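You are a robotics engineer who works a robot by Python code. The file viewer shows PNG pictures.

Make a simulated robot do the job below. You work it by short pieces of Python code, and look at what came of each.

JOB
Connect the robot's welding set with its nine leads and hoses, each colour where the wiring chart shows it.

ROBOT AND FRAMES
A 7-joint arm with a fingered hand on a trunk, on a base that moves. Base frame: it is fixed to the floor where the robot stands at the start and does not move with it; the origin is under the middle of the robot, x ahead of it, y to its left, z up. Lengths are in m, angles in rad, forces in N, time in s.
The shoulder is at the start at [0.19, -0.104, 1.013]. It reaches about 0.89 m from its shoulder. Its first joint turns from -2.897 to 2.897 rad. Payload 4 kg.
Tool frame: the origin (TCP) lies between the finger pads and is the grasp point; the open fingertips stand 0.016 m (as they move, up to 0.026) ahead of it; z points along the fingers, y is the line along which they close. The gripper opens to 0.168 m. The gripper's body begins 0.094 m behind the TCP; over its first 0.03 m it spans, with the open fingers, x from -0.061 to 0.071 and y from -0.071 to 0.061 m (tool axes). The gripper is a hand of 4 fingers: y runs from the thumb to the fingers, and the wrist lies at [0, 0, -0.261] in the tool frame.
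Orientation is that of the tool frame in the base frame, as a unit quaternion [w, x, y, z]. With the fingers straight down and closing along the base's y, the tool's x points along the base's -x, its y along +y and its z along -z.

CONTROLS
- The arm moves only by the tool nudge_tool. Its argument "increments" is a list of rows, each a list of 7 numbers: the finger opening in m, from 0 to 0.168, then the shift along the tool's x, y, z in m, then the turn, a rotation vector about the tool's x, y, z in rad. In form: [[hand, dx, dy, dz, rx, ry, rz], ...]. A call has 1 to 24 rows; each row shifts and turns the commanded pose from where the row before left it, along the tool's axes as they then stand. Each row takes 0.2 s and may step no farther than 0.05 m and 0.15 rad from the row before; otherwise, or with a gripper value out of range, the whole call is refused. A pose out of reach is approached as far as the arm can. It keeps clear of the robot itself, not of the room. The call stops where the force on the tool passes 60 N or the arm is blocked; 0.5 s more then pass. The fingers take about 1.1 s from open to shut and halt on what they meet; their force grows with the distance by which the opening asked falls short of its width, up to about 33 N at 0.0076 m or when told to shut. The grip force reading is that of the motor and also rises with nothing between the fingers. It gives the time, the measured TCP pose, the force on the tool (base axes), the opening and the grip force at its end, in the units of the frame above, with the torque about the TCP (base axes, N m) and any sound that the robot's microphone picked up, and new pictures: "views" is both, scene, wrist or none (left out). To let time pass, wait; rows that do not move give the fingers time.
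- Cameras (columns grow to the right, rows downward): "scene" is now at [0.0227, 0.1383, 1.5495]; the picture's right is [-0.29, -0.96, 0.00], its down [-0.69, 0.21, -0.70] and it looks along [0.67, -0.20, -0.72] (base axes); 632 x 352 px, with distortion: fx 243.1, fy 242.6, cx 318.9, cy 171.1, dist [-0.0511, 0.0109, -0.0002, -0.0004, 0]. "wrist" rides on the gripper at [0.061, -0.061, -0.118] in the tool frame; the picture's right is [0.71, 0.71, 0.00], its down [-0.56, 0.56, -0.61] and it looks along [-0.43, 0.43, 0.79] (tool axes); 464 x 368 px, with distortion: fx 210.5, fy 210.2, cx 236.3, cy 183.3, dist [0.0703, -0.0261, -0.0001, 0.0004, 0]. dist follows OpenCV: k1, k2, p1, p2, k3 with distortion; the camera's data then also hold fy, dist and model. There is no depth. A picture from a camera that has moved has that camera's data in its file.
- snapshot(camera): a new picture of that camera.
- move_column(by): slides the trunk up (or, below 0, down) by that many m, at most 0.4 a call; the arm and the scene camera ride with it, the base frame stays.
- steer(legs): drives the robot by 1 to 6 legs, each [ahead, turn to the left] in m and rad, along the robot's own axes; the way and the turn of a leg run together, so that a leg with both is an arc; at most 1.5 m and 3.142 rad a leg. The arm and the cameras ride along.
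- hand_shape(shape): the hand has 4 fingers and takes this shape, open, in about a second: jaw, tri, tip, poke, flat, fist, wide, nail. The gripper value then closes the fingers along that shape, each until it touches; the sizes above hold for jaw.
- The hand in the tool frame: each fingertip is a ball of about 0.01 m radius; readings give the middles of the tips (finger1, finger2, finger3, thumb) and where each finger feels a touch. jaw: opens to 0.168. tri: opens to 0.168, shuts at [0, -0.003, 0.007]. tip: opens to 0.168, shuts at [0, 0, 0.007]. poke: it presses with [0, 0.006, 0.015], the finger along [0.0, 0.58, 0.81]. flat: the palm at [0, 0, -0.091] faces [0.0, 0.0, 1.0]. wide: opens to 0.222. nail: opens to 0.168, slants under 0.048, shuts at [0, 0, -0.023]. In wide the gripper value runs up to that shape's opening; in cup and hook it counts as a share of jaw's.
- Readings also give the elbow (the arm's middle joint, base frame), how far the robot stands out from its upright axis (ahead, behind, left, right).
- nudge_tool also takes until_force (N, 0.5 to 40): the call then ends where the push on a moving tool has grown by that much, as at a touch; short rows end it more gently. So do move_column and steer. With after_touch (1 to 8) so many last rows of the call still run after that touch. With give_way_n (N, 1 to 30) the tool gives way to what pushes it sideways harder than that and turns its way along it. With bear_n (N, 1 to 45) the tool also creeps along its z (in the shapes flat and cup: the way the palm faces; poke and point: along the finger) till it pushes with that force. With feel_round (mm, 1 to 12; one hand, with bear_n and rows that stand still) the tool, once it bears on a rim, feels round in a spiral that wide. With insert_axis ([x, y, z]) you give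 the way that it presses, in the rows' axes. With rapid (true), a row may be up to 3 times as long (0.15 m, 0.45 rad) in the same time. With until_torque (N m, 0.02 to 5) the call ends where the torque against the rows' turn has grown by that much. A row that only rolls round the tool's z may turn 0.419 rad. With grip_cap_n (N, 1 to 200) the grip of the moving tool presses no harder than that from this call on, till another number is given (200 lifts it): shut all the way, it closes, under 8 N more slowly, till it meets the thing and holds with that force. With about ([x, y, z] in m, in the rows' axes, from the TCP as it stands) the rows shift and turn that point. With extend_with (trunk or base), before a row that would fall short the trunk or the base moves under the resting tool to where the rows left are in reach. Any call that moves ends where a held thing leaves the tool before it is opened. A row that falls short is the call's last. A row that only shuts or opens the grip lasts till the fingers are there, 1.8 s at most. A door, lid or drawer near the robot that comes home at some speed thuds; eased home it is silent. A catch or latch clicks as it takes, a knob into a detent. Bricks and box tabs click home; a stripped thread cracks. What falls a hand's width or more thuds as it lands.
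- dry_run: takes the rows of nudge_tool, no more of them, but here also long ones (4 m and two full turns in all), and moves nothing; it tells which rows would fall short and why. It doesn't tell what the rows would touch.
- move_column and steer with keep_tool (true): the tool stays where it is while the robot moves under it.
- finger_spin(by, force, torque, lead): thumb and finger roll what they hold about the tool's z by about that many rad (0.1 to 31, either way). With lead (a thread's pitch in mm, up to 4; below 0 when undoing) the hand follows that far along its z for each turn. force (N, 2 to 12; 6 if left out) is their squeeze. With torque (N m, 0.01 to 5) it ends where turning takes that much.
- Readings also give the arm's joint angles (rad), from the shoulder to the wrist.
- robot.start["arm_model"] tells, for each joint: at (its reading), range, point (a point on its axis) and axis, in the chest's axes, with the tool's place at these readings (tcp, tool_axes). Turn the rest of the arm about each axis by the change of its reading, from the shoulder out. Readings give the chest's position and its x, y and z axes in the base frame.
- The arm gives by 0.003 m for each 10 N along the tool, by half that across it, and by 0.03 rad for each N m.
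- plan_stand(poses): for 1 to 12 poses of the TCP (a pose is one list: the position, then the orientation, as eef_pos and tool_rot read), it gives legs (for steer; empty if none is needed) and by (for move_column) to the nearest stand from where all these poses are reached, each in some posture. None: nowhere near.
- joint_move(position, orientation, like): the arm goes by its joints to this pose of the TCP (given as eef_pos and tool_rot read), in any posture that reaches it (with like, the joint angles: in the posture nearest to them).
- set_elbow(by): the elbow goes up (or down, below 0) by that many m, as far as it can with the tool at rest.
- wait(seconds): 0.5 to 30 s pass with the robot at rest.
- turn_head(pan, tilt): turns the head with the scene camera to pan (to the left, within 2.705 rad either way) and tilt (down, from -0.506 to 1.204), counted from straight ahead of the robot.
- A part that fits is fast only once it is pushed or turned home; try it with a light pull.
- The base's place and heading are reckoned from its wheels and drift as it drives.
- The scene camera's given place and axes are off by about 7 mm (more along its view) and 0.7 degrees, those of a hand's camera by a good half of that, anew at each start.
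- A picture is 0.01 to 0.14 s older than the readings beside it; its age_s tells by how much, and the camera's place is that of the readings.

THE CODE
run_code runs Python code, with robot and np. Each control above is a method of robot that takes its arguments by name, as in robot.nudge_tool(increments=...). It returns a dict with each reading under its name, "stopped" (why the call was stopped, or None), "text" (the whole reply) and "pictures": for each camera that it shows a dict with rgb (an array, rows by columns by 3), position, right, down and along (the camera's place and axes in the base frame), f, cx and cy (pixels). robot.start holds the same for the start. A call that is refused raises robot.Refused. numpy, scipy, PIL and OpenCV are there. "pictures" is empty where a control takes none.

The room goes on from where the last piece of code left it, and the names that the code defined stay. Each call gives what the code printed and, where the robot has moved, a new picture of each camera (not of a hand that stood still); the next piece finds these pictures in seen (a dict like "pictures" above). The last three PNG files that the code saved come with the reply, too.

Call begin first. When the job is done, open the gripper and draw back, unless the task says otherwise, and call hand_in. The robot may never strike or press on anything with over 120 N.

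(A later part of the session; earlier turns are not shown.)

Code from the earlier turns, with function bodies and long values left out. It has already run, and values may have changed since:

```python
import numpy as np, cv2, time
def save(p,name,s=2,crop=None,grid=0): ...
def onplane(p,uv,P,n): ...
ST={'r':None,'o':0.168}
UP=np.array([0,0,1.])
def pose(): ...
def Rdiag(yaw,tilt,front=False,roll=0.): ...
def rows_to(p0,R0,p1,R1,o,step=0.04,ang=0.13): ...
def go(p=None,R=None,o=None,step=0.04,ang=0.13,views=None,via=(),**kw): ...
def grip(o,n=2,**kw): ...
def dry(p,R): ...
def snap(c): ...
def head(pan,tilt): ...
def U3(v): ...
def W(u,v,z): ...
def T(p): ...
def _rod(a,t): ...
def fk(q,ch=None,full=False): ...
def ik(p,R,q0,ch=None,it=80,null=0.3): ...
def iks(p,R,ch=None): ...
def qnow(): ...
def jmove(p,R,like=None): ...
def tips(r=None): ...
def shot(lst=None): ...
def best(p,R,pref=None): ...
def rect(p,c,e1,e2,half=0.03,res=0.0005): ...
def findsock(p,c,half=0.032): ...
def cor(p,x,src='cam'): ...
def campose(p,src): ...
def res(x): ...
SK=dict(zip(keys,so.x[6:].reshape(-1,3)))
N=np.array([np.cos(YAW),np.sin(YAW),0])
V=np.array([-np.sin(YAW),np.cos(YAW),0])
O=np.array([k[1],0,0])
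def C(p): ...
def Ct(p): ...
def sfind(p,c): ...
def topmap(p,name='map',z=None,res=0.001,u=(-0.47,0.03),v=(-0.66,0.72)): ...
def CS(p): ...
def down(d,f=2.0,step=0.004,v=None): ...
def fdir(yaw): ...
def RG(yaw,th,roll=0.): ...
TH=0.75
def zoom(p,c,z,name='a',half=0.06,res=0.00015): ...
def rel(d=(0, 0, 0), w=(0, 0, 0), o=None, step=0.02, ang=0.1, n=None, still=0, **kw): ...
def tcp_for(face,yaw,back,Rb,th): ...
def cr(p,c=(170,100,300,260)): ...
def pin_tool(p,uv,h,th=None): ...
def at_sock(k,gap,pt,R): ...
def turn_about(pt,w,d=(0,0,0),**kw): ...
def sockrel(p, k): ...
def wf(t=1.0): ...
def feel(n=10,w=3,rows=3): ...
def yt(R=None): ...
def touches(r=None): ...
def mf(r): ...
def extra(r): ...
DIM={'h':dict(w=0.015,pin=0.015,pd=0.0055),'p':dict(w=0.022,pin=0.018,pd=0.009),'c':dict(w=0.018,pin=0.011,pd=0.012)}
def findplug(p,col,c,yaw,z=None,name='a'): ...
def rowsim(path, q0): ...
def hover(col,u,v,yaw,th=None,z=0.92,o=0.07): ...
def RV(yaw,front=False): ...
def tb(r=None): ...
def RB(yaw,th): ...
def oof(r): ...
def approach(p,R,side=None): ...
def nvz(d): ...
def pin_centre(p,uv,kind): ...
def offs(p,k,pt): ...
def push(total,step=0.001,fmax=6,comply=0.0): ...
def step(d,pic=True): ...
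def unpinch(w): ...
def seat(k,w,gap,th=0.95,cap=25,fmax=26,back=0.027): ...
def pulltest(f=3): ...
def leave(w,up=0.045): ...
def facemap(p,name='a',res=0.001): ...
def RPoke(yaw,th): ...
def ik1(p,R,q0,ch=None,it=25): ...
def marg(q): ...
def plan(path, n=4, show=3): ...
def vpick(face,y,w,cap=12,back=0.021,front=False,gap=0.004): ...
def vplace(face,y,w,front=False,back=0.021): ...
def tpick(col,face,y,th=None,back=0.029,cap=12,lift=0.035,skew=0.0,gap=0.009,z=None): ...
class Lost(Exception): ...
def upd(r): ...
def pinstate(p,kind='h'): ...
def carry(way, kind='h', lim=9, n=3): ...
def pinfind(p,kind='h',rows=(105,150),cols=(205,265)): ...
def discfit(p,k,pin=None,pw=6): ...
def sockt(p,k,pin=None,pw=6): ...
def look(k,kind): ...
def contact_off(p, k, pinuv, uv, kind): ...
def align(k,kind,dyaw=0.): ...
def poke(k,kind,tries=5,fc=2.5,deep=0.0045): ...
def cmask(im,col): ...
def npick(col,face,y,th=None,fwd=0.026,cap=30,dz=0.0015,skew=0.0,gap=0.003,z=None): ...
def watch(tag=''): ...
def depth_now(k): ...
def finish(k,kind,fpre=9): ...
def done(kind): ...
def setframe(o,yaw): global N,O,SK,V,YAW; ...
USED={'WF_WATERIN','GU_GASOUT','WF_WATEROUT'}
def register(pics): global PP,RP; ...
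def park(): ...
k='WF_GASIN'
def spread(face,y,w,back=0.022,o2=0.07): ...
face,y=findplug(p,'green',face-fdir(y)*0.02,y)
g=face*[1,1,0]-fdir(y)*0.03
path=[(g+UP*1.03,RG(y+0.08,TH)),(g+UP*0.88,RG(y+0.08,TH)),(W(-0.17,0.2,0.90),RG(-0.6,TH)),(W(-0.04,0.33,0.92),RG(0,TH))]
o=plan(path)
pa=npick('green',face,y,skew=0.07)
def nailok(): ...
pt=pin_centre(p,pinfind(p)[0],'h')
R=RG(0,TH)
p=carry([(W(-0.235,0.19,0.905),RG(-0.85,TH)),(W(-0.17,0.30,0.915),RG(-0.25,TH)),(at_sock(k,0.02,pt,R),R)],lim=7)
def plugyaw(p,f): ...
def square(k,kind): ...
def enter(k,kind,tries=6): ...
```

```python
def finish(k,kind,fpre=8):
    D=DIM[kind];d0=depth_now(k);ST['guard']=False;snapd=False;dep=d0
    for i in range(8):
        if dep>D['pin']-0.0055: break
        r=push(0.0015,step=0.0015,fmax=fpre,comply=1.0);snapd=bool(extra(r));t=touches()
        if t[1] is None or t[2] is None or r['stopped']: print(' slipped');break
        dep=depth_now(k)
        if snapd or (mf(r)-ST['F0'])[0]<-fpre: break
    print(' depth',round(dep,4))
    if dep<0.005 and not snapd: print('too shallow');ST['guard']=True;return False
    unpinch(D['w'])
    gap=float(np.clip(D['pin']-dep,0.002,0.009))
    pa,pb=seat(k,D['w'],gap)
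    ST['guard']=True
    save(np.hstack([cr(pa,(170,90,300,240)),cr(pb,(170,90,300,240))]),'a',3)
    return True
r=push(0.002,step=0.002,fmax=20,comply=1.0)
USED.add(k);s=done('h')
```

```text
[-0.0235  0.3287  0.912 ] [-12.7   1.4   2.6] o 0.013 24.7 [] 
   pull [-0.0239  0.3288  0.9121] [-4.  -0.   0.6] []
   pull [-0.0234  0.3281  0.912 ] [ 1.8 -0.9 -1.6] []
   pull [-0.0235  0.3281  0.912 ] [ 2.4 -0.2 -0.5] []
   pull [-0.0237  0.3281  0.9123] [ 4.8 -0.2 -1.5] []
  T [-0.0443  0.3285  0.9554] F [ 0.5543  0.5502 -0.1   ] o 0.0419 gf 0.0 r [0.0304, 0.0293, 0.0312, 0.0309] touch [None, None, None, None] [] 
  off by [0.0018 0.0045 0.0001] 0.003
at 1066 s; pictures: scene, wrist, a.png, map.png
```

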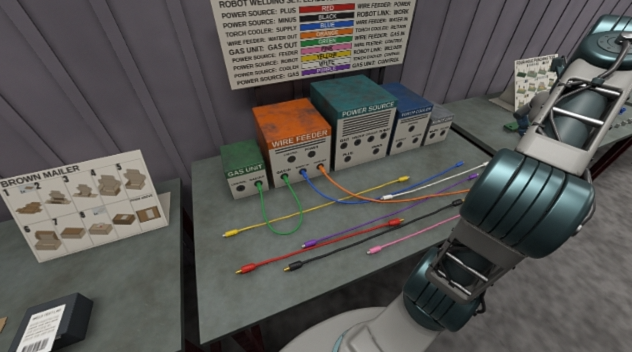

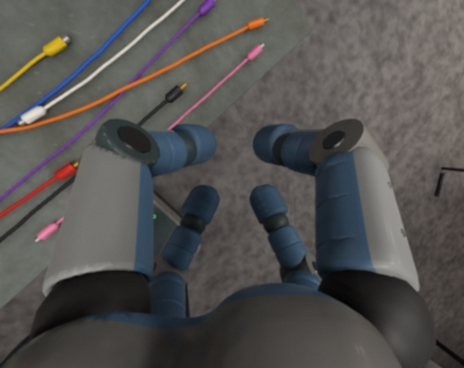

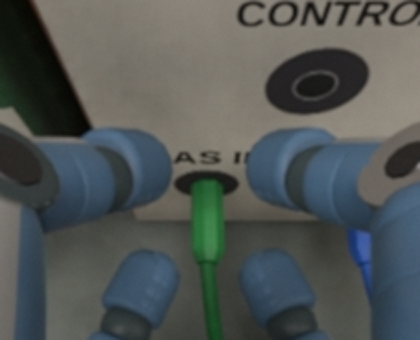

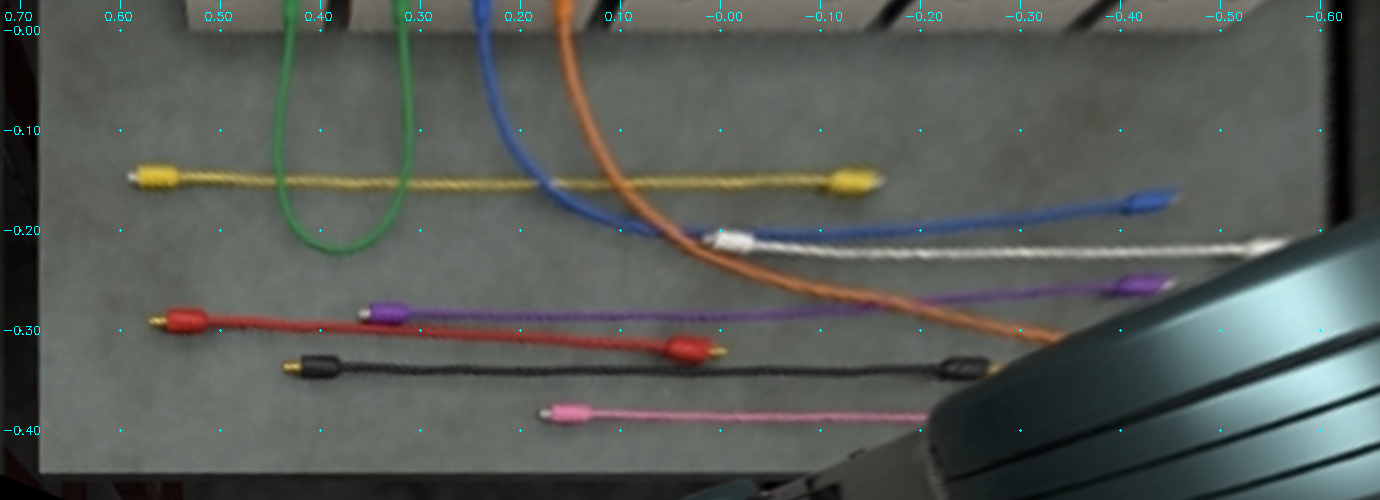

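```python
yaw=-1.66;c=W(-0.32,0.033,0)
o=plan([(c+UP*1.05,RV(yaw)),(c+UP*0.87,RV(yaw)),(W(-0.2,0.0,0.97),RV(-1.4)),(W(-0.09,-0.03,0.87),RV(-1.1))])
r=jmove(c+UP*1.05,RV(yaw),o[0][1]);print(qnow())
r=go(c+UP*0.925,RV(yaw),o=0.07);p=shot();face,y=findplug(p,'red',c,yaw)
spread(face,y,0.022,back=0.028,o2=0.08)
p=shot();face,y=findplug(p,'red',face-fdir(y)*0.02,y,name='b')
```

```text
plan 0.51 [-0.    1.11  0.08  1.74  0.    1.32 -0.24] [-0.    0.77  1.07  0.8   0.    1.27 -0.46]
  plan 0.39 [ 0.2   0.85 -0.03  1.86  0.    1.31 -0.18] [ 0.2   0.52  0.95  1.02  0.    1.17 -0.4 ]
  plan 0.32 [ 1.2  -0.67 -0.08  1.92  0.    1.3   0.34] [ 1.2  -0.79  1.09  0.77  0.    1.28 -0.1 ]
[-0.014  1.122  0.08   1.733  0.005  1.326 -0.241]
plug [-0.3226  0.0131  0.861 ] yaw -1.682 len 0.0476 w 0.0225
  T [-0.3195  0.0403  0.8739] F [ 0.2892 -0.1278  1.1   ] o 0.0403 gf 0.0 r [0.0299, 0.0295, 0.0293, 0.0288] touch [None, None, None, None] [] stopped in row 7: the force on the tool changed by as much a
  T [-0.3196  0.0402  0.8736] F [ 0.0213 -0.6248  0.96  ] o 0.0822 gf 0.0 r [0.0489, 0.0487, 0.0495, 0.0523] touch [None, None, None, None] [] 
plug [-0.3229  0.0129  0.861 ] yaw -1.678 len 0.0478 w 0.022
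at 1079 s; pictures: scene, wrist, a.png, b.png
```

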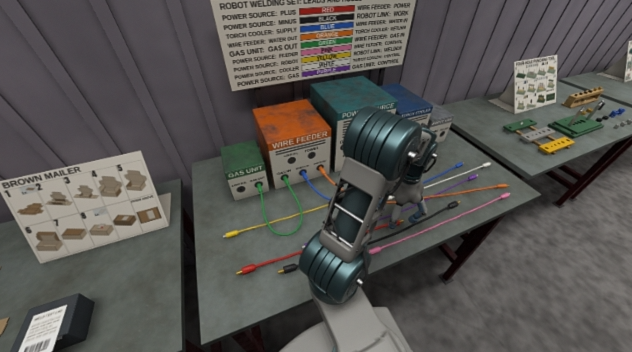

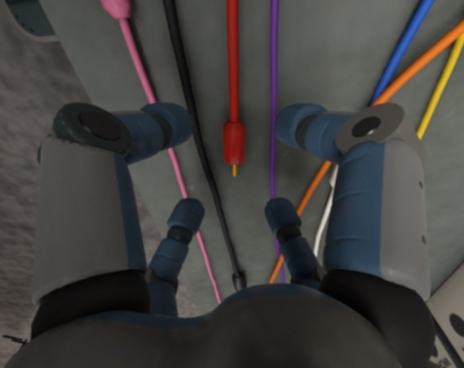

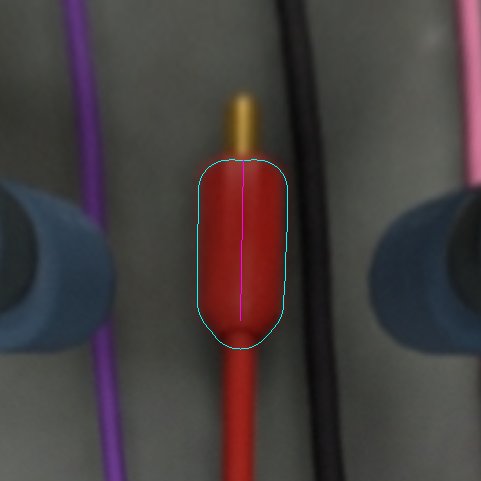

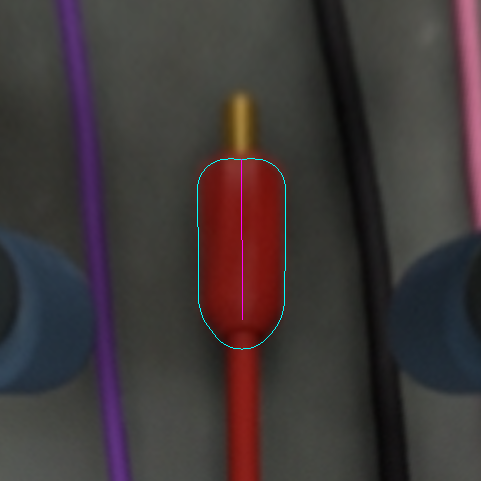

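```python
import inspect
p=shot();save(p,'a',2)
print(T(face),y,T(pose()[0]),qnow())
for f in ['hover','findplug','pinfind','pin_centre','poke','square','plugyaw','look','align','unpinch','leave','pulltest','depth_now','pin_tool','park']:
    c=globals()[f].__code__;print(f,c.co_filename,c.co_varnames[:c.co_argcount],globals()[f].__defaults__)
```

```text
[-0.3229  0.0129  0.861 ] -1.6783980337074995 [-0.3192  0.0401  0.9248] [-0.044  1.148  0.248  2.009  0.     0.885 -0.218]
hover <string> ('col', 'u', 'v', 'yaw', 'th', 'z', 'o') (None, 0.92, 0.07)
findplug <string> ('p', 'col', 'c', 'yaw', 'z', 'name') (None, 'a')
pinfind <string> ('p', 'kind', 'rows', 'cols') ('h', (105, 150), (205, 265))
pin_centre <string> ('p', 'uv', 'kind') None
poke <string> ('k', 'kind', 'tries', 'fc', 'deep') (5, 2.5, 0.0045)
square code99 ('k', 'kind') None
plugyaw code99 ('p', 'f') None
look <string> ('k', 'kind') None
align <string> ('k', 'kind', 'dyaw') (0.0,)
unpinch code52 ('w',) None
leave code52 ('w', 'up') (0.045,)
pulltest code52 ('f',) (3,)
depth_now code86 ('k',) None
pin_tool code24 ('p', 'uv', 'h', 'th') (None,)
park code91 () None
at 1080 s; pictures: scene, wrist, a.png
```

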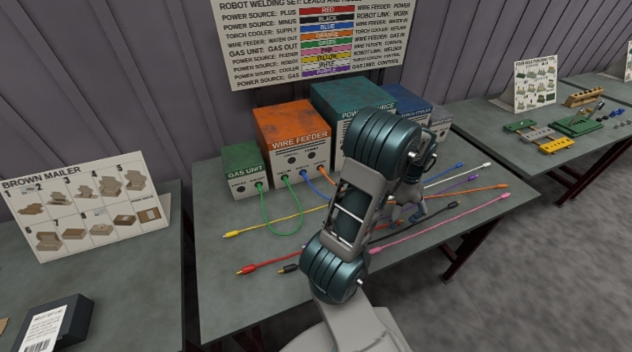

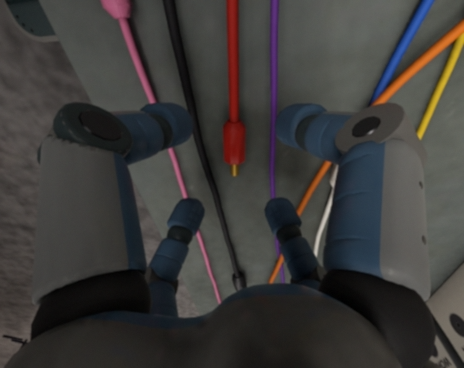

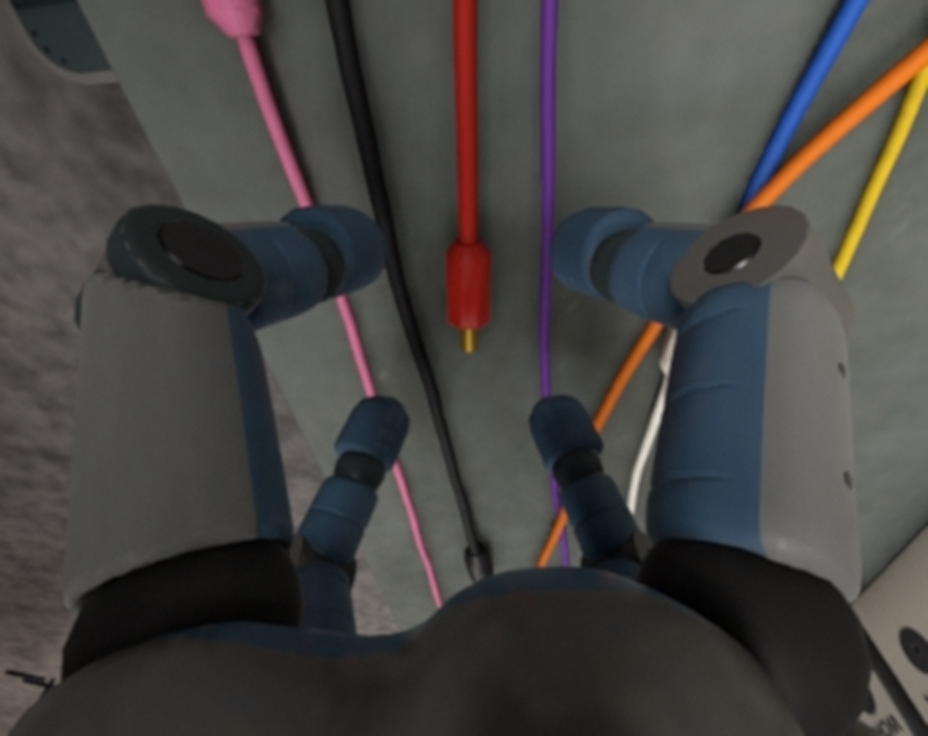

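```python
fy=findplug(p,'red',face-fdir(y)*0.02,y);print(T(fy[0]),fy[1])
face,y=fy
vpick(face,y,0.022,cap=14,back=0.030,gap=0.002)
p=shot();save(p,'a',2,crop=(130,40,340,260));print(touches(),ST['r']['fingertips'])
```

```text
plug [-0.3228  0.0129  0.861 ] yaw -1.677 len 0.0478 w 0.022
[-0.3228  0.0129  0.861 ] -1.676562956166246
  T [-0.321   0.0431  0.8678] F [0.0283 0.2987 1.4   ] o 0.0402 gf 0.0 r [0.0294, 0.0296, 0.0294, 0.0291] touch [None, None, None, None] [] stopped in row 9: the force on the tool changed by as much a
  T [-0.3208  0.0434  0.8674] F [ 0.0404 -0.1043  0.38  ] o 0.0267 gf 9.9 r [0.0194, 0.0217, 0.0236, 0.0185] touch [[0.012, -0.0015, 0.006], [-0.0042, 0.0183, 0.0054], [-0.0192, 0.0044, 0.0062], [0.001, -0.0121, 0.0046]] [] 
  T [-0.3202  0.0425  0.8984] F [-0.0054  1.005  -0.8   ] o 0.0268 gf 14.0 r [0.0194, 0.0217, 0.0236, 0.0185] touch [[0.0113, -0.0007, 0.006], [-0.0046, 0.018, 0.0065], [-0.0185, 0.0045, 0.0057], [0.0008, -0.011, 0.0042]] [] 
[[0.0116, -0.0019, 0.0056], [-0.0038, 0.018, 0.0063], [-0.019, 0.0029, 0.0059], [0.0006, -0.0116, 0.0058]] [[0.0194, 0.0001, 0.0062], [0.0002, 0.0217, 0.0055], [-0.0236, 0.0006, 0.0061], [0.0007, -0.0185, 0.0048]]
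at 1087 s; pictures: scene, wrist, a.png
```

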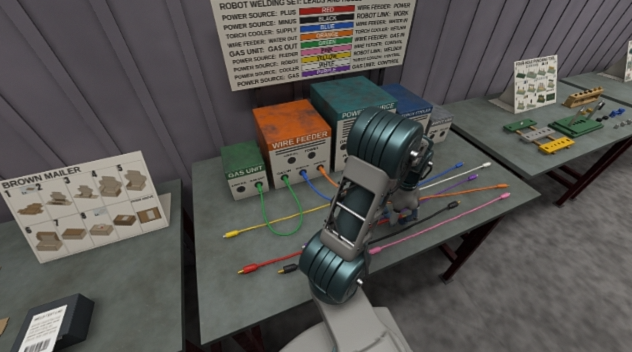

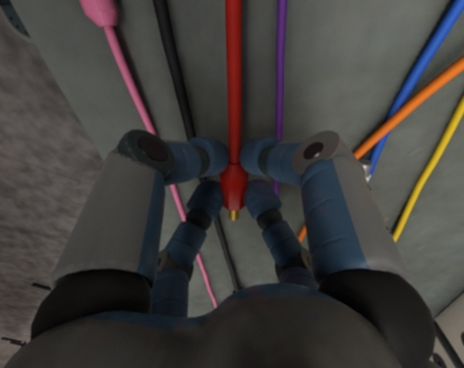

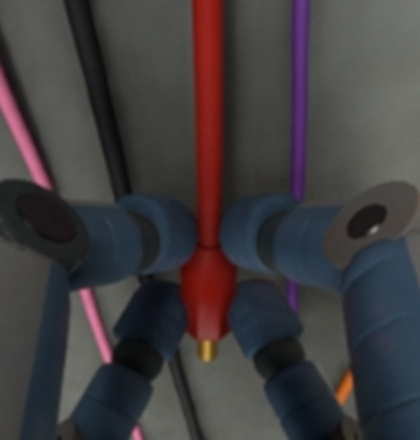

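```python
pt0=np.array([0.0,0,0])
for (u,v,yw) in [(-0.10,-0.02,-1.15),(-0.10,-0.02,-1.35)]:
    fc=W(u,v,0.861);g=fc-fdir(yw)*0.026+UP*0.02
    print(u,v,yw)
    o=plan([(g+UP*0.05,RG(yw,TH)),(g,RG(yw,TH)),(SK['PS_PLUS']-N*0.07,RG(0,TH)),(SK['PS_PLUS']-N*0.03,RG(0,0.95))])
fc=W(-0.10,-0.02,0.861);g=fc-fdir(-1.2)*0.03;g[2]=0.90
o=plan([pose(),(g,RV(-1.2))])
```

```text
-0.1 -0.02 -1.15
  plan 0.31 [-0.8   1.46  0.73  1.49  0.34  0.22  2.65] [-0.8   1.88  1.12  1.05 -0.84  0.27  1.82]
  plan 0.3 [-1.    1.66  0.85  1.27  0.35  0.32  2.62] [-1.    2.06  1.38  0.52 -0.9   0.43  2.04]
  plan 0.27 [-0.6   1.24  0.62  1.69  0.34  0.14  2.69] [-0.6   1.69  0.98  1.33 -0.82  0.18  1.7 ]
-0.1 -0.02 -1.35
  plan 0.24 [-1.    1.56  0.99  1.03  0.57  0.47  2.71] [-1.    2.06  1.38  0.52 -0.9   0.43  2.04]
  plan 0.16 [-0.8   1.35  0.83  1.32  0.55  0.36  2.79] [-0.8   1.88  1.12  1.05 -0.84  0.27  1.82]
  plan 0.09 [-0.6   1.13  0.72  1.53  0.54  0.28  2.85] [-0.6   1.69  0.98  1.33 -0.82  0.18  1.7 ]
  plan 0.63 [-0.2   1.33  0.37  1.93 -0.    0.84 -0.24] [-0.2   0.98  0.94  0.96 -0.    1.25 -0.37]
  plan 0.49 [-0.    1.1   0.28  2.08  0.    0.79 -0.21] [-0.    0.74  0.81  1.18 -0.    1.14 -0.33]
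  plan 0.46 [-0.4   1.54  0.48  1.77 -0.    0.9  -0.25] [-0.4   1.21  1.19  0.5  -0.    1.46 -0.4 ]
at 1087 s; pictures: none, as the robot has not moved
```

```python
y2=-1.25;fc=W(-0.095,-0.015,0.861);g=fc-fdir(y2)*0.03;g[2]=0.908
a,A=pose()
r=go((a+g)/2+UP*0.008,RV(-1.45),step=0.015,ang=0.06,until_force=8);tb()
r=go(g,RV(y2),step=0.015,ang=0.06,until_force=8);tb()
p=shot();save(p,'a',2)
```

```text
T [-0.213   0.0269  0.9107] F [-0.3081 -0.0713 -1.3   ] o 0.0267 gf 13.5 r [0.0194, 0.0217, 0.0236, 0.0185] touch [[0.0121, -0.0012, 0.0058], [-0.0044, 0.0179, 0.0063], [-0.0191, 0.0046, 0.0062], [0.0007, -0.0126, 0.0053]] [] 
  T [-0.1036  0.0151  0.9091] F [ 0.526   0.2516 -0.6   ] o 0.0267 gf 14.1 r [0.0194, 0.0217, 0.0236, 0.0185] touch [[0.0125, -0.0008, 0.0061], [-0.0034, 0.0182, 0.0066], [-0.0198, 0.0044, 0.0059], [0.0013, -0.0129, 0.0053]] []
at 1097 s; pictures: scene, wrist, a.png
```

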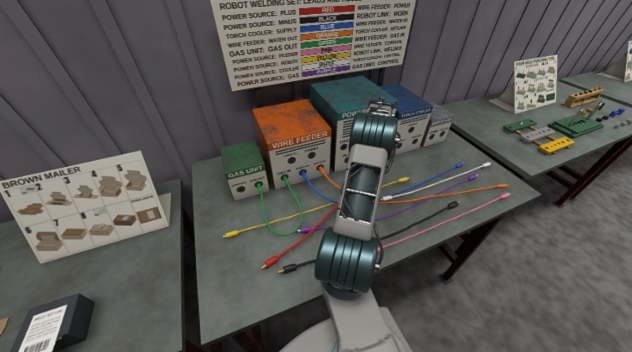

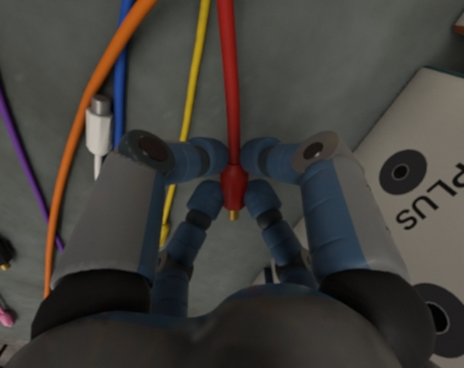

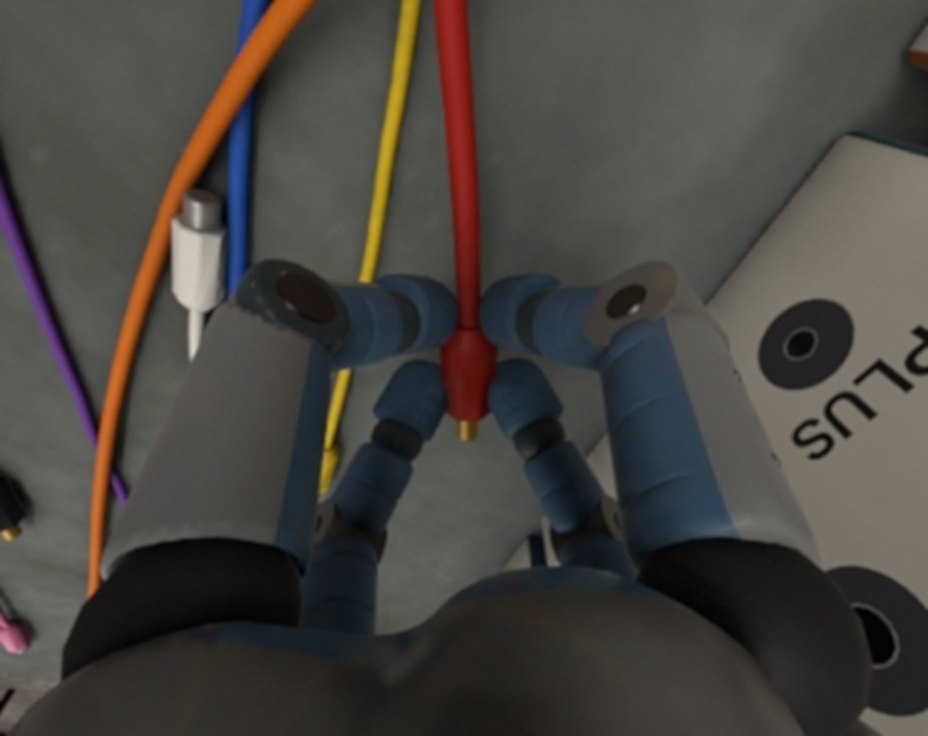

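```python
r=go(g-UP*0.023,step=0.008,until_force=4);r=down(0.024,2.5,0.002);tb()
r=grip(oof((0.011+0.0077+0.005)*2**.5),3,grip_cap_n=200);r=rel(UP*0.05-N*0.01,still=2)
p=shot();fy=findplug(p,'red',fc-fdir(y2)*0.02,y2);print(T(fy[0]),fy[1])
save(p,'b',2)
```

```text
T [-0.1052  0.0111  0.8671] F [-0.1897  0.1184  1.7   ] o 0.0264 gf 11.7 r [0.0186, 0.0217, 0.0236, 0.0185] touch [[0.0121, -0.0007, 0.0048], [-0.004, 0.0173, 0.0056], [-0.0192, 0.0031, 0.0065], [0.0012, -0.0115, 0.005]] [] stopped in row 11: the force on the tool changed by as much 
plug [-0.0945 -0.0211  0.861 ] yaw -1.208 len 0.0474 w 0.0224
[-0.0945 -0.0211  0.861 ] -1.2076718054960962
at 1104 s; pictures: scene, wrist, a.png, b.png
```

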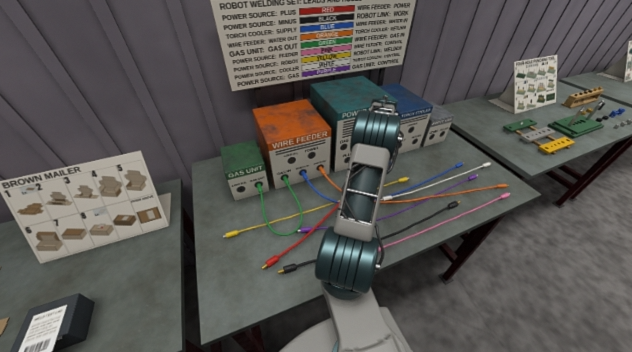

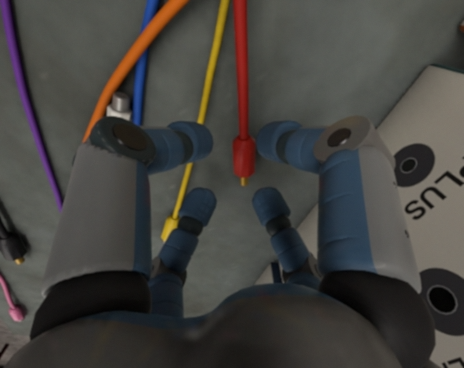

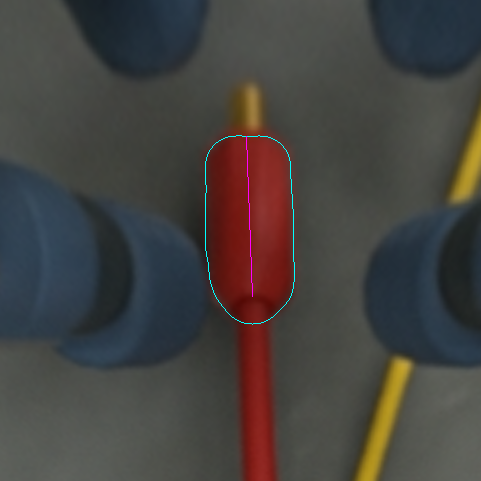

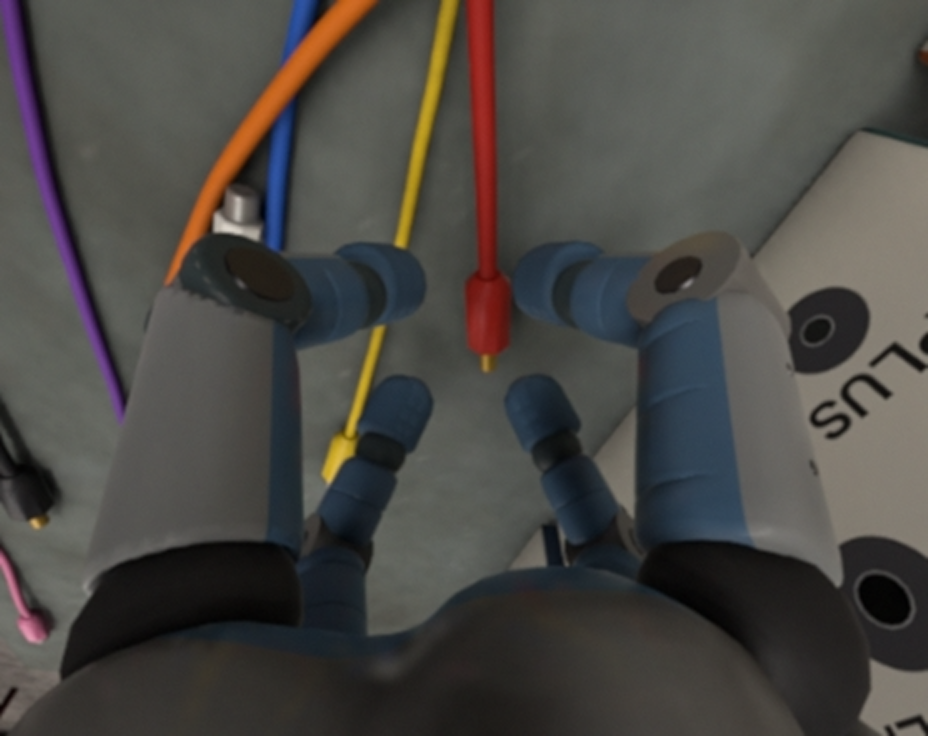

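```python
face,y=fy
go(W(-0.25,0.03,1.05),step=0.04)
g=face-fdir(y)*0.026+UP*0.02
o=plan([(W(-0.22,0.03,1.02),RG(y,TH)),(g+UP*0.05,RG(y,TH)),(g,RG(y,TH)),(SK['PS_PLUS']-N*0.07,RG(0,TH)),(SK['PS_PLUS']-N*0.03,RG(0,0.95))])
r=jmove(W(-0.22,0.03,1.02),RG(y,TH),o[0][1]);print(qnow(),T(pose()[0]))
c=T(face-fdir(y)*0.02)
fy=hover('red',c[0],c[1],y);print(fy)
```

```text
plan 0.3 [-1.    1.76  0.36  1.75  0.31  0.32  2.59] [-1.    2.06  1.37  0.53 -0.9   0.43  2.03]
  plan 0.26 [-0.8   1.57  0.25  1.91  0.3   0.27  2.6 ] [-0.8   1.88  1.12  1.05 -0.84  0.27  1.82]
  plan 0.21 [-0.6   1.36  0.14  2.06  0.31  0.23  2.62] [-0.6   1.69  0.98  1.34 -0.82  0.18  1.7 ]
[-0.934  1.7    0.319  1.801  0.304  0.307  2.594] [-0.2196  0.0284  1.0202]
plug [-0.0954 -0.0172  0.861 ] yaw -1.222 len 0.044 w 0.0221
(array([ 0.8883, -0.0188,  0.861 ]), np.float64(-1.2221315805810629))
at 1111 s; pictures: scene, wrist, a.png
```

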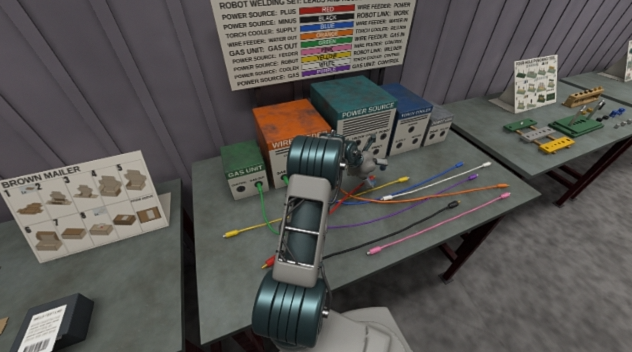

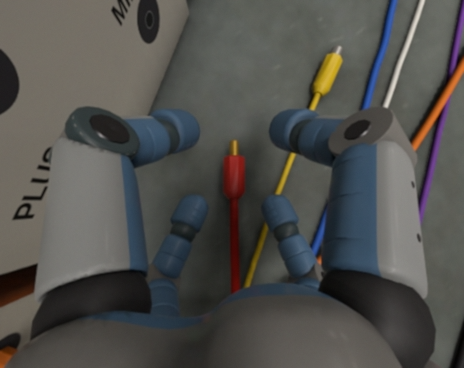

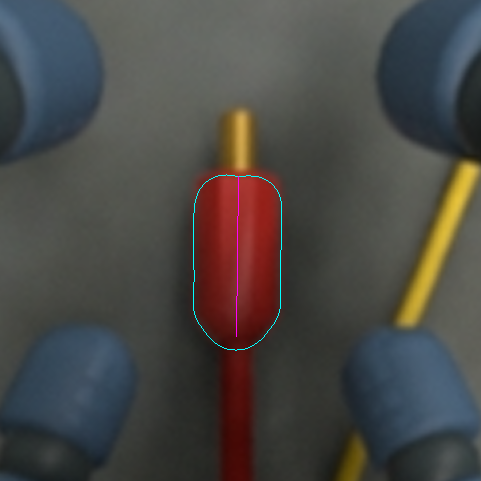

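```python
face,y=fy
p=npick('red',face,y,fwd=0.023,cap=25)
print(ST['h'],ST['r']['fingertips'])
save(p,'a',4,crop=(160,80,310,250))
```

```text
plug [-0.0955 -0.0165  0.861 ] yaw -1.22 len 0.044 w 0.0223
  T [-0.103   0.0067  0.8809] F [0.0659 0.6969 1.6   ] o 0.0412 gf 0.1 r [0.0298, 0.028, 0.0286, 0.0301] touch [None, [-0.0062, 0.0297, 0.0181], [-0.0306, 0.006, 0.0172], None] [] stopped in row 9: the force on the tool changed by as much a
  T [-0.103   0.0055  0.88  ] F [-0.0147 -0.0488  0.17  ] o 0.0123 gf 17.3 r [0.0086, 0.0232, 0.0228, 0.0091] touch [None, [-0.0049, 0.0192, 0.0058], [-0.0191, 0.0039, 0.0054], None] [] 
-0.019000000000000017 [[0.0086, -0.0003, 0.0068], [-0.0002, 0.0232, 0.0061], [-0.0228, 0.0005, 0.006], [-0.0002, -0.0091, 0.0064]]
at 1121 s; pictures: scene, wrist, a.png
```

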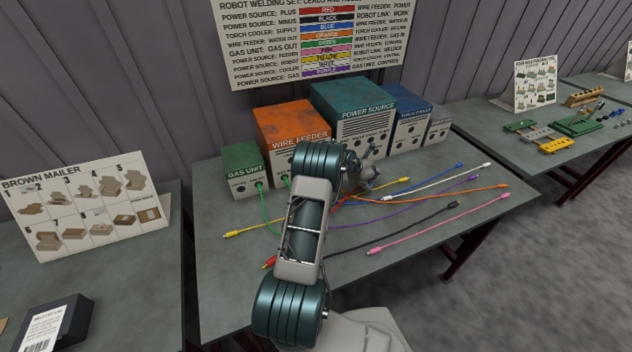

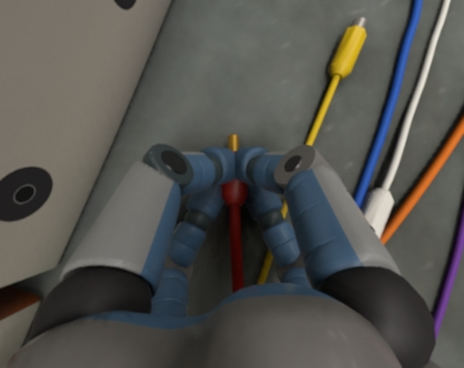

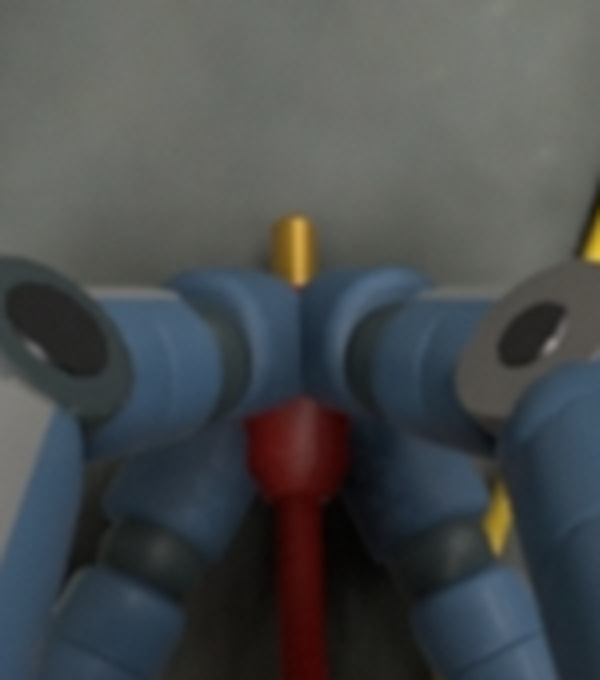

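```python
grip(0.0,2,grip_cap_n=16);tb()
p0=watch('table')
rel(UP*0.012,step=0.004,still=3);tb()
p1=watch('lift')
rel(still=8);tb()
p2=watch('wait')
save(np.hstack([cr(x,(180,110,290,230)) for x in (p0,p1,p2)]),'a',4)
```

```text
T [-0.103   0.0055  0.8801] F [0.0151 0.1593 0.37  ] o 0.012 gf 11.5 r [0.0086, 0.0232, 0.0248, 0.0091] touch [None, [-0.0059, 0.0194, 0.0057], [-0.0199, 0.0054, 0.0056], None] [] 
   table [-0.103   0.0055  0.88  ] pin [233.1 133.7] r [0.0232, 0.0248] [[-0.0048, 0.0198, 0.0062], [-0.0197, 0.0054, 0.0062]] 10.9
  T [-0.104   0.0046  0.8922] F [-0.2185 -0.0798 -0.72  ] o 0.0125 gf 15.5 r [0.0086, 0.0232, 0.0228, 0.0091] touch [None, [-0.0045, 0.0189, 0.0054], [-0.0187, 0.0042, 0.0065], None] [] 
   lift [-0.1039  0.0046  0.8922] pin [232.9 134. ] r [0.0232, 0.0228] [[-0.0049, 0.0196, 0.0062], [-0.0195, 0.0036, 0.006]] 16.1
  T [-0.1039  0.0046  0.8922] F [-0.1111  0.3119 -0.63  ] o 0.0125 gf 16.3 r [0.0086, 0.0232, 0.0228, 0.0091] touch [None, [-0.0053, 0.0193, 0.0064], [-0.0186, 0.0042, 0.0065], None] [] 
   wait [-0.1039  0.0046  0.8922] pin [232.9 134. ] r [0.0232, 0.0228] [[-0.0045, 0.0191, 0.006], [-0.0197, 0.0042, 0.0055]] 15.9
at 1127 s; pictures: scene, wrist, a.png
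```

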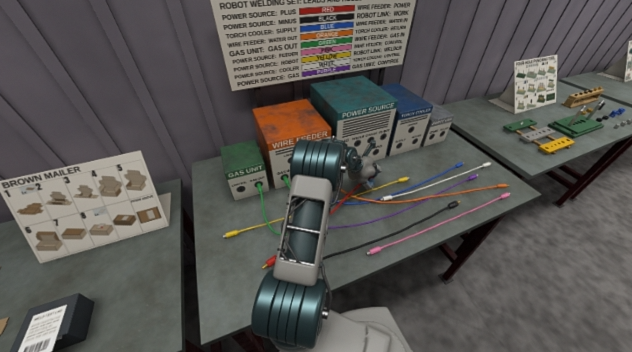

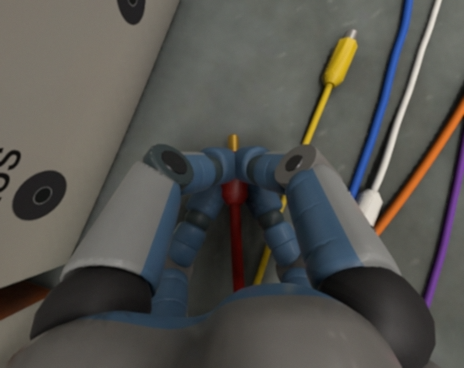

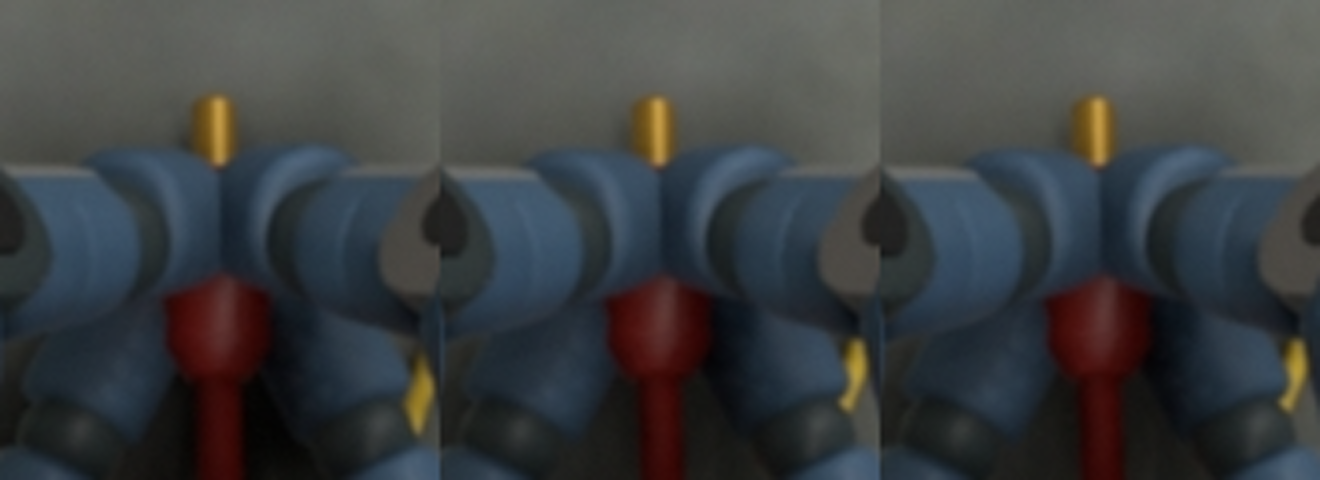

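```python
k='PS_PLUS';kind='p'
pt=pin_centre(p2,pinfind(p2)[0],kind);print(pt,RG(0,TH)@pt)
P=at_sock(k,0.02,pt,RG(0,TH));print(T(P))
p=carry([(W(-0.10,0.01,0.895),RG(-0.8,TH)),(W(-0.085,0.03,0.905),RG(-0.35,TH)),(P,RG(0,TH))],kind,lim=7)
save(p,'a',4,crop=(160,60,310,230))
```

```text
[ 0.0097 -0.0108  0.0395] [ 0.0373  0.0044 -0.019 ]
[-0.0579  0.0542  0.925 ]
   at [-0.1014  0.0075  0.8941] -1.01 pin [233.1 134. ] r [0.0232, 0.0228] [-0.4  0.3 -0.8] q7 2.567
   at [-0.0995  0.0101  0.8968] -0.81 pin [233.3 134.1] r [0.0232, 0.0228] [ 0.3  0.5 -0.8] q7 2.339
   at [-0.0928  0.0202  0.9008] -0.58 pin [233.5 134.1] r [0.0232, 0.0228] [-0.6  0.3 -0.8] q7 2.107
   at [-0.0833  0.0302  0.9047] -0.34 pin [233.5 134. ] r [0.0232, 0.0228] [-0.3  0.4 -0.5] q7 1.901
   at [-0.0601  0.0549  0.9236] 0.01 pin [233.6 133.9] r [0.0232, 0.0228] [ 0.3  0.3 -0.7] q7 1.726
at 1136 s; pictures: scene, wrist, a.png
```

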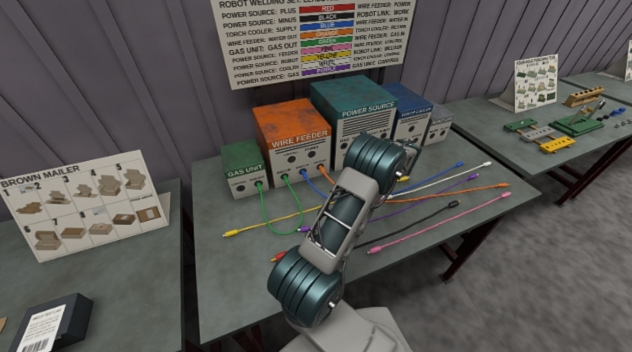

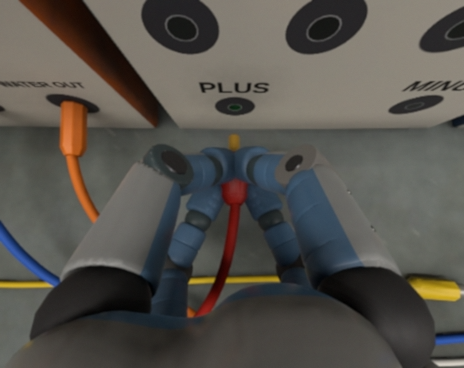

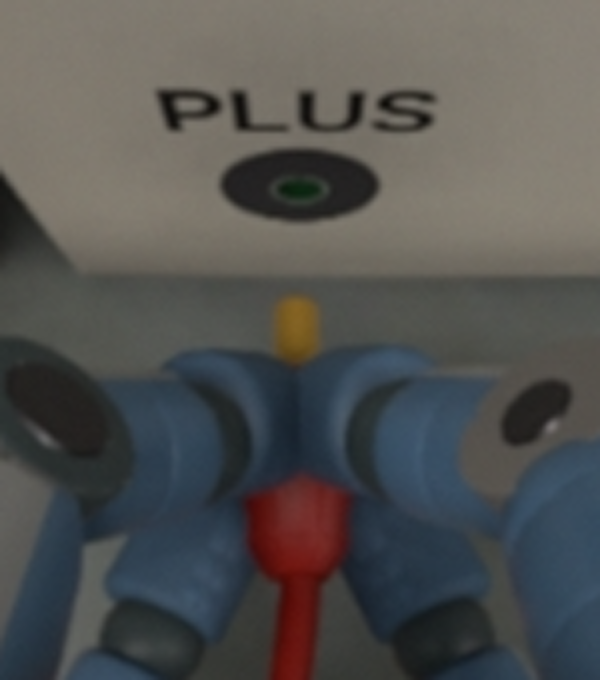

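```python
pc=C(p)
for nm,uvs in {'PLUS':[(160+221/4,60+185/4),(160+379/4,60+185/4),(160+300/4,60+149/4),(160+300/4,60+222/4),(160+272/4,60+188/4),(160+328/4,60+188/4)],'GAS':[(142,22),(219,24)],'WO':[(46,101),(101,107)]}.items():
    print(nm,[np.round(T(onplane(pc,np.array(x)-0.5*(nm=='PLUS'),SK['PS_PLUS'],N)),4) for x in uvs])
print(discfit(p,'PS_PLUS'),SK['PS_PLUS'])
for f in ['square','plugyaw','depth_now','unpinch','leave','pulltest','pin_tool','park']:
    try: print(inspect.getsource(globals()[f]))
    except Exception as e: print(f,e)
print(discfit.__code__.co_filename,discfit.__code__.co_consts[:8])
```

```text
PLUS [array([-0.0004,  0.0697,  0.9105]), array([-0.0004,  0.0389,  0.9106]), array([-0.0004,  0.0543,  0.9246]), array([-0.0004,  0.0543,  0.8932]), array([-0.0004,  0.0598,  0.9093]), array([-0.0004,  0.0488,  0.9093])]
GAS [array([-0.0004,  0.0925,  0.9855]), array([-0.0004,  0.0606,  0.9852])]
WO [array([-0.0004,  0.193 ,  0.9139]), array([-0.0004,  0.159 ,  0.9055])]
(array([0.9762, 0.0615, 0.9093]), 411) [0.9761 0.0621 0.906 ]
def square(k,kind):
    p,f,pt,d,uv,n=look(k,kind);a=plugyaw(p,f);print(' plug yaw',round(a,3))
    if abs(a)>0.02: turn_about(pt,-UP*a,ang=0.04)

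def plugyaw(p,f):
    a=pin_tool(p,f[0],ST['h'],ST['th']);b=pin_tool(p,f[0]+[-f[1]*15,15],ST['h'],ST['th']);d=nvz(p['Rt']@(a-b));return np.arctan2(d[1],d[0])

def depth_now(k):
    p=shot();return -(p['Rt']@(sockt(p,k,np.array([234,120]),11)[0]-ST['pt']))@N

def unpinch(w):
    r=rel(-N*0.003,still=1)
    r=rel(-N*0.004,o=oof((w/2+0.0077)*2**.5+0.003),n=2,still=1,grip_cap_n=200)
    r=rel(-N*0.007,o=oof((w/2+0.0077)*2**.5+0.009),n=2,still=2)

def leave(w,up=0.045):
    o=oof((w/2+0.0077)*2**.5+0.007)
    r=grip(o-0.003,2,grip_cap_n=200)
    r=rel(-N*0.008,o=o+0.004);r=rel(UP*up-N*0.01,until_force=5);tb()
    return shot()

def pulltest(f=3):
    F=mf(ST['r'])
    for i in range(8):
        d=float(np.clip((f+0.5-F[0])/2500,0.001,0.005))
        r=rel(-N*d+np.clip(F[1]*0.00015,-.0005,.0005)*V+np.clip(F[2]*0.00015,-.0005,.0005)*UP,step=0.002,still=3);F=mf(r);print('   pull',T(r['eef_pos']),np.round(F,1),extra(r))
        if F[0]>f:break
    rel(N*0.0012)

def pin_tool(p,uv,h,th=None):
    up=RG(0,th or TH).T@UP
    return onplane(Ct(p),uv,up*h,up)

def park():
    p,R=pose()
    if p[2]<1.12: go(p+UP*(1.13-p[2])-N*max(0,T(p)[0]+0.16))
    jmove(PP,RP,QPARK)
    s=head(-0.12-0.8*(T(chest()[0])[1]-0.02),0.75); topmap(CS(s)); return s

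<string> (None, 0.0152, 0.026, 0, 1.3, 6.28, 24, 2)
at 1136 s; pictures: none, as the robot has not moved
```

```python
ok=enter(k,kind);print(ok)
p=shot();save(p,'a',5,crop=(180,90,290,220))
```

```text
plug yaw 0.004
 far [ 0.0232 -0.0006  0.0009] 410 [233.6 133.9]
 near [ 0.0048 -0.0004  0.0005] 311 [233.7 133.9] [-0.24    0.2236 -0.44  ]
  [ 0.0014  0.0005 -0.    ] yaw 0.004
  try 0 moved 0.002 F [-4.9  0.6  0.7] depth -0.0009 off [0.52 3.8 ] pin-hole [0.67 0.22] 317
  try 1 moved 0.004 F [-4.6  0.4  0.7] depth 0.0 off [0.2  1.71] pin-hole [ 0.23 -0.6 ] 281
  try 2 moved 0.003 F [-4.2  0.7  0.7] depth 0.0003 off [0.31 0.98] pin-hole [ 0.35 -0.87] 290
  try 3 moved 0.006 F [-4.7  0.8  0.5] depth 0.0031 off [ 0.29 -1.14] pin-hole [ 0.32 -1.63] 273
True
at 1160 s; pictures: scene, wrist, a.png
```

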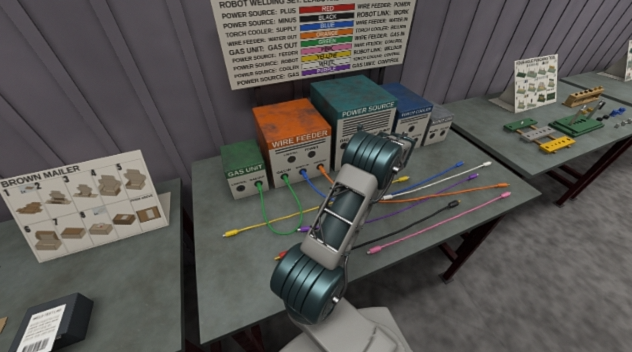

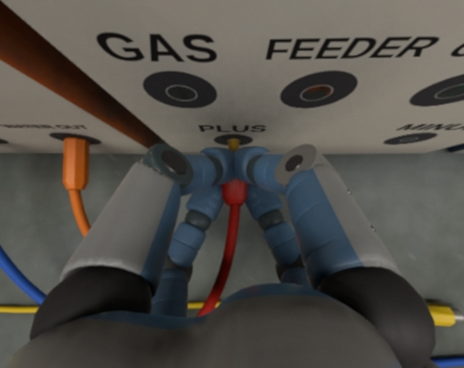

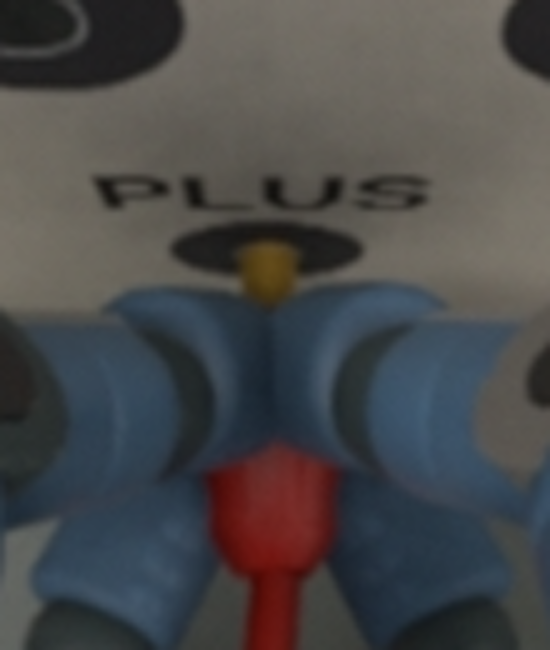

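```python
ST['guard']=False
for i in range(4):
    r=push(0.0015,step=0.0015,fmax=8,comply=1.0);dep=depth_now(k);print(dep,touches(r)[1:3])
    if (mf(r)-ST['F0'])[0]<-8: break
ST['guard']=True
p=shot();save(p,'a',5,crop=(180,90,290,220))
```

```text
[-0.0336  0.0536  0.9291] [-5.3  0.8  0.1] o 0.0126 16.0 [] 
0.003219756717139954 [[-0.0048, 0.0192, 0.006], [-0.0193, 0.0038, 0.0058]]
    [-0.0331  0.0532  0.9289] [-9.2  1.5  1.9] o 0.0125 15.9 [] 
0.003867770420764188 [[-0.0053, 0.019, 0.0063], [-0.0192, 0.0039, 0.0055]]
at 1165 s; pictures: scene, wrist, a.png
```

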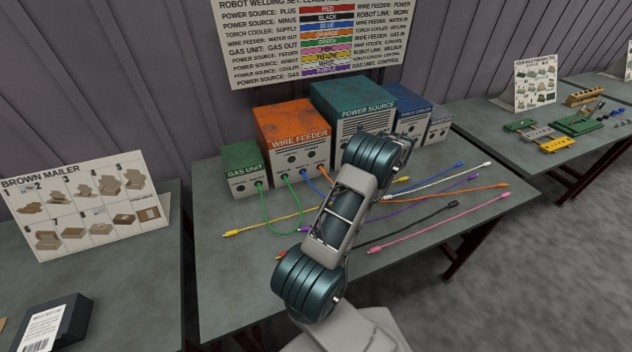

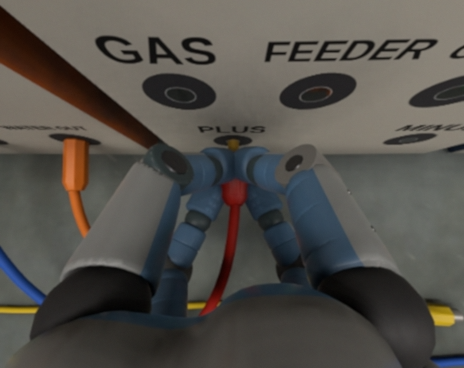

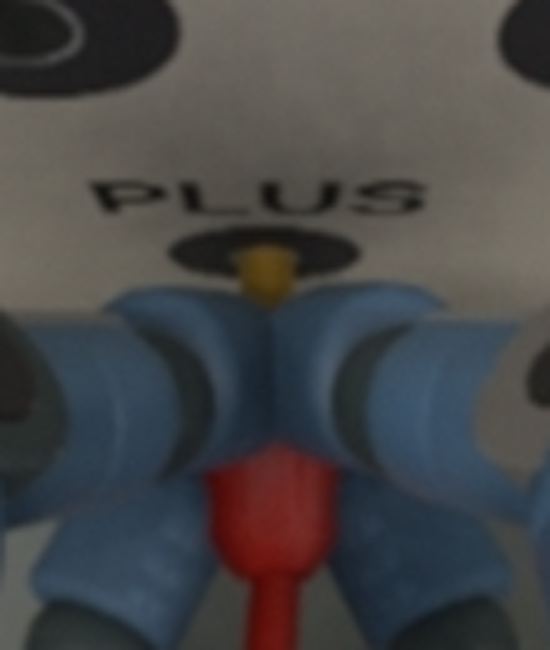

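```python
def fr(r): return np.round(mf(r)-ST['F0'],1)
r=rel(-N*0.0018,still=3);print('ease',fr(r),T(r['eef_pos']))
for nm,d in [('up',UP*0.0007),('up',UP*0.0007),('dn',-UP*0.0014),('dn',-UP*0.0007),('dn',-UP*0.0007),('mid',UP*0.0014),('L',V*0.0007),('L',V*0.0007),('R',-V*0.0014),('R',-V*0.0007),('mid',V*0.0007)]:
    r=rel(d,still=4);print(nm,fr(r),T(r['eef_pos']))
print(depth_now(k))
p=shot();save(p,'a',5,crop=(180,90,290,220))
```

```text
ease [-6.9  0.5  1.3] [-0.0334  0.0534  0.9288]
up [-5.7  0.1  0.4] [-0.0333  0.0535  0.9291]
up [-5.7  0.1 -0.3] [-0.0333  0.0536  0.9292]
dn [-5.6  0.2  0.9] [-0.0334  0.0536  0.9289]
dn [-5.8  0.1  1.5] [-0.0334  0.0536  0.9287]
dn [-5.6  0.2  2. ] [-0.0335  0.054   0.9288]
mid [-5.2  0.   0.8] [-0.0333  0.0541  0.9293]
L [-5.5 -0.6  0.4] [-0.0337  0.0547  0.9293]
L [-5.9 -0.7  1.4] [-0.0336  0.0549  0.9291]
R [-5.1  0.1  0.4] [-0.0337  0.0545  0.9293]
R [-5.4  0.7  1. ] [-0.0337  0.0542  0.929 ]
mid [-5.3  0.6  1.1] [-0.0337  0.0542  0.929 ]
0.0035776652689526616
at 1183 s; pictures: scene, wrist, a.png
```

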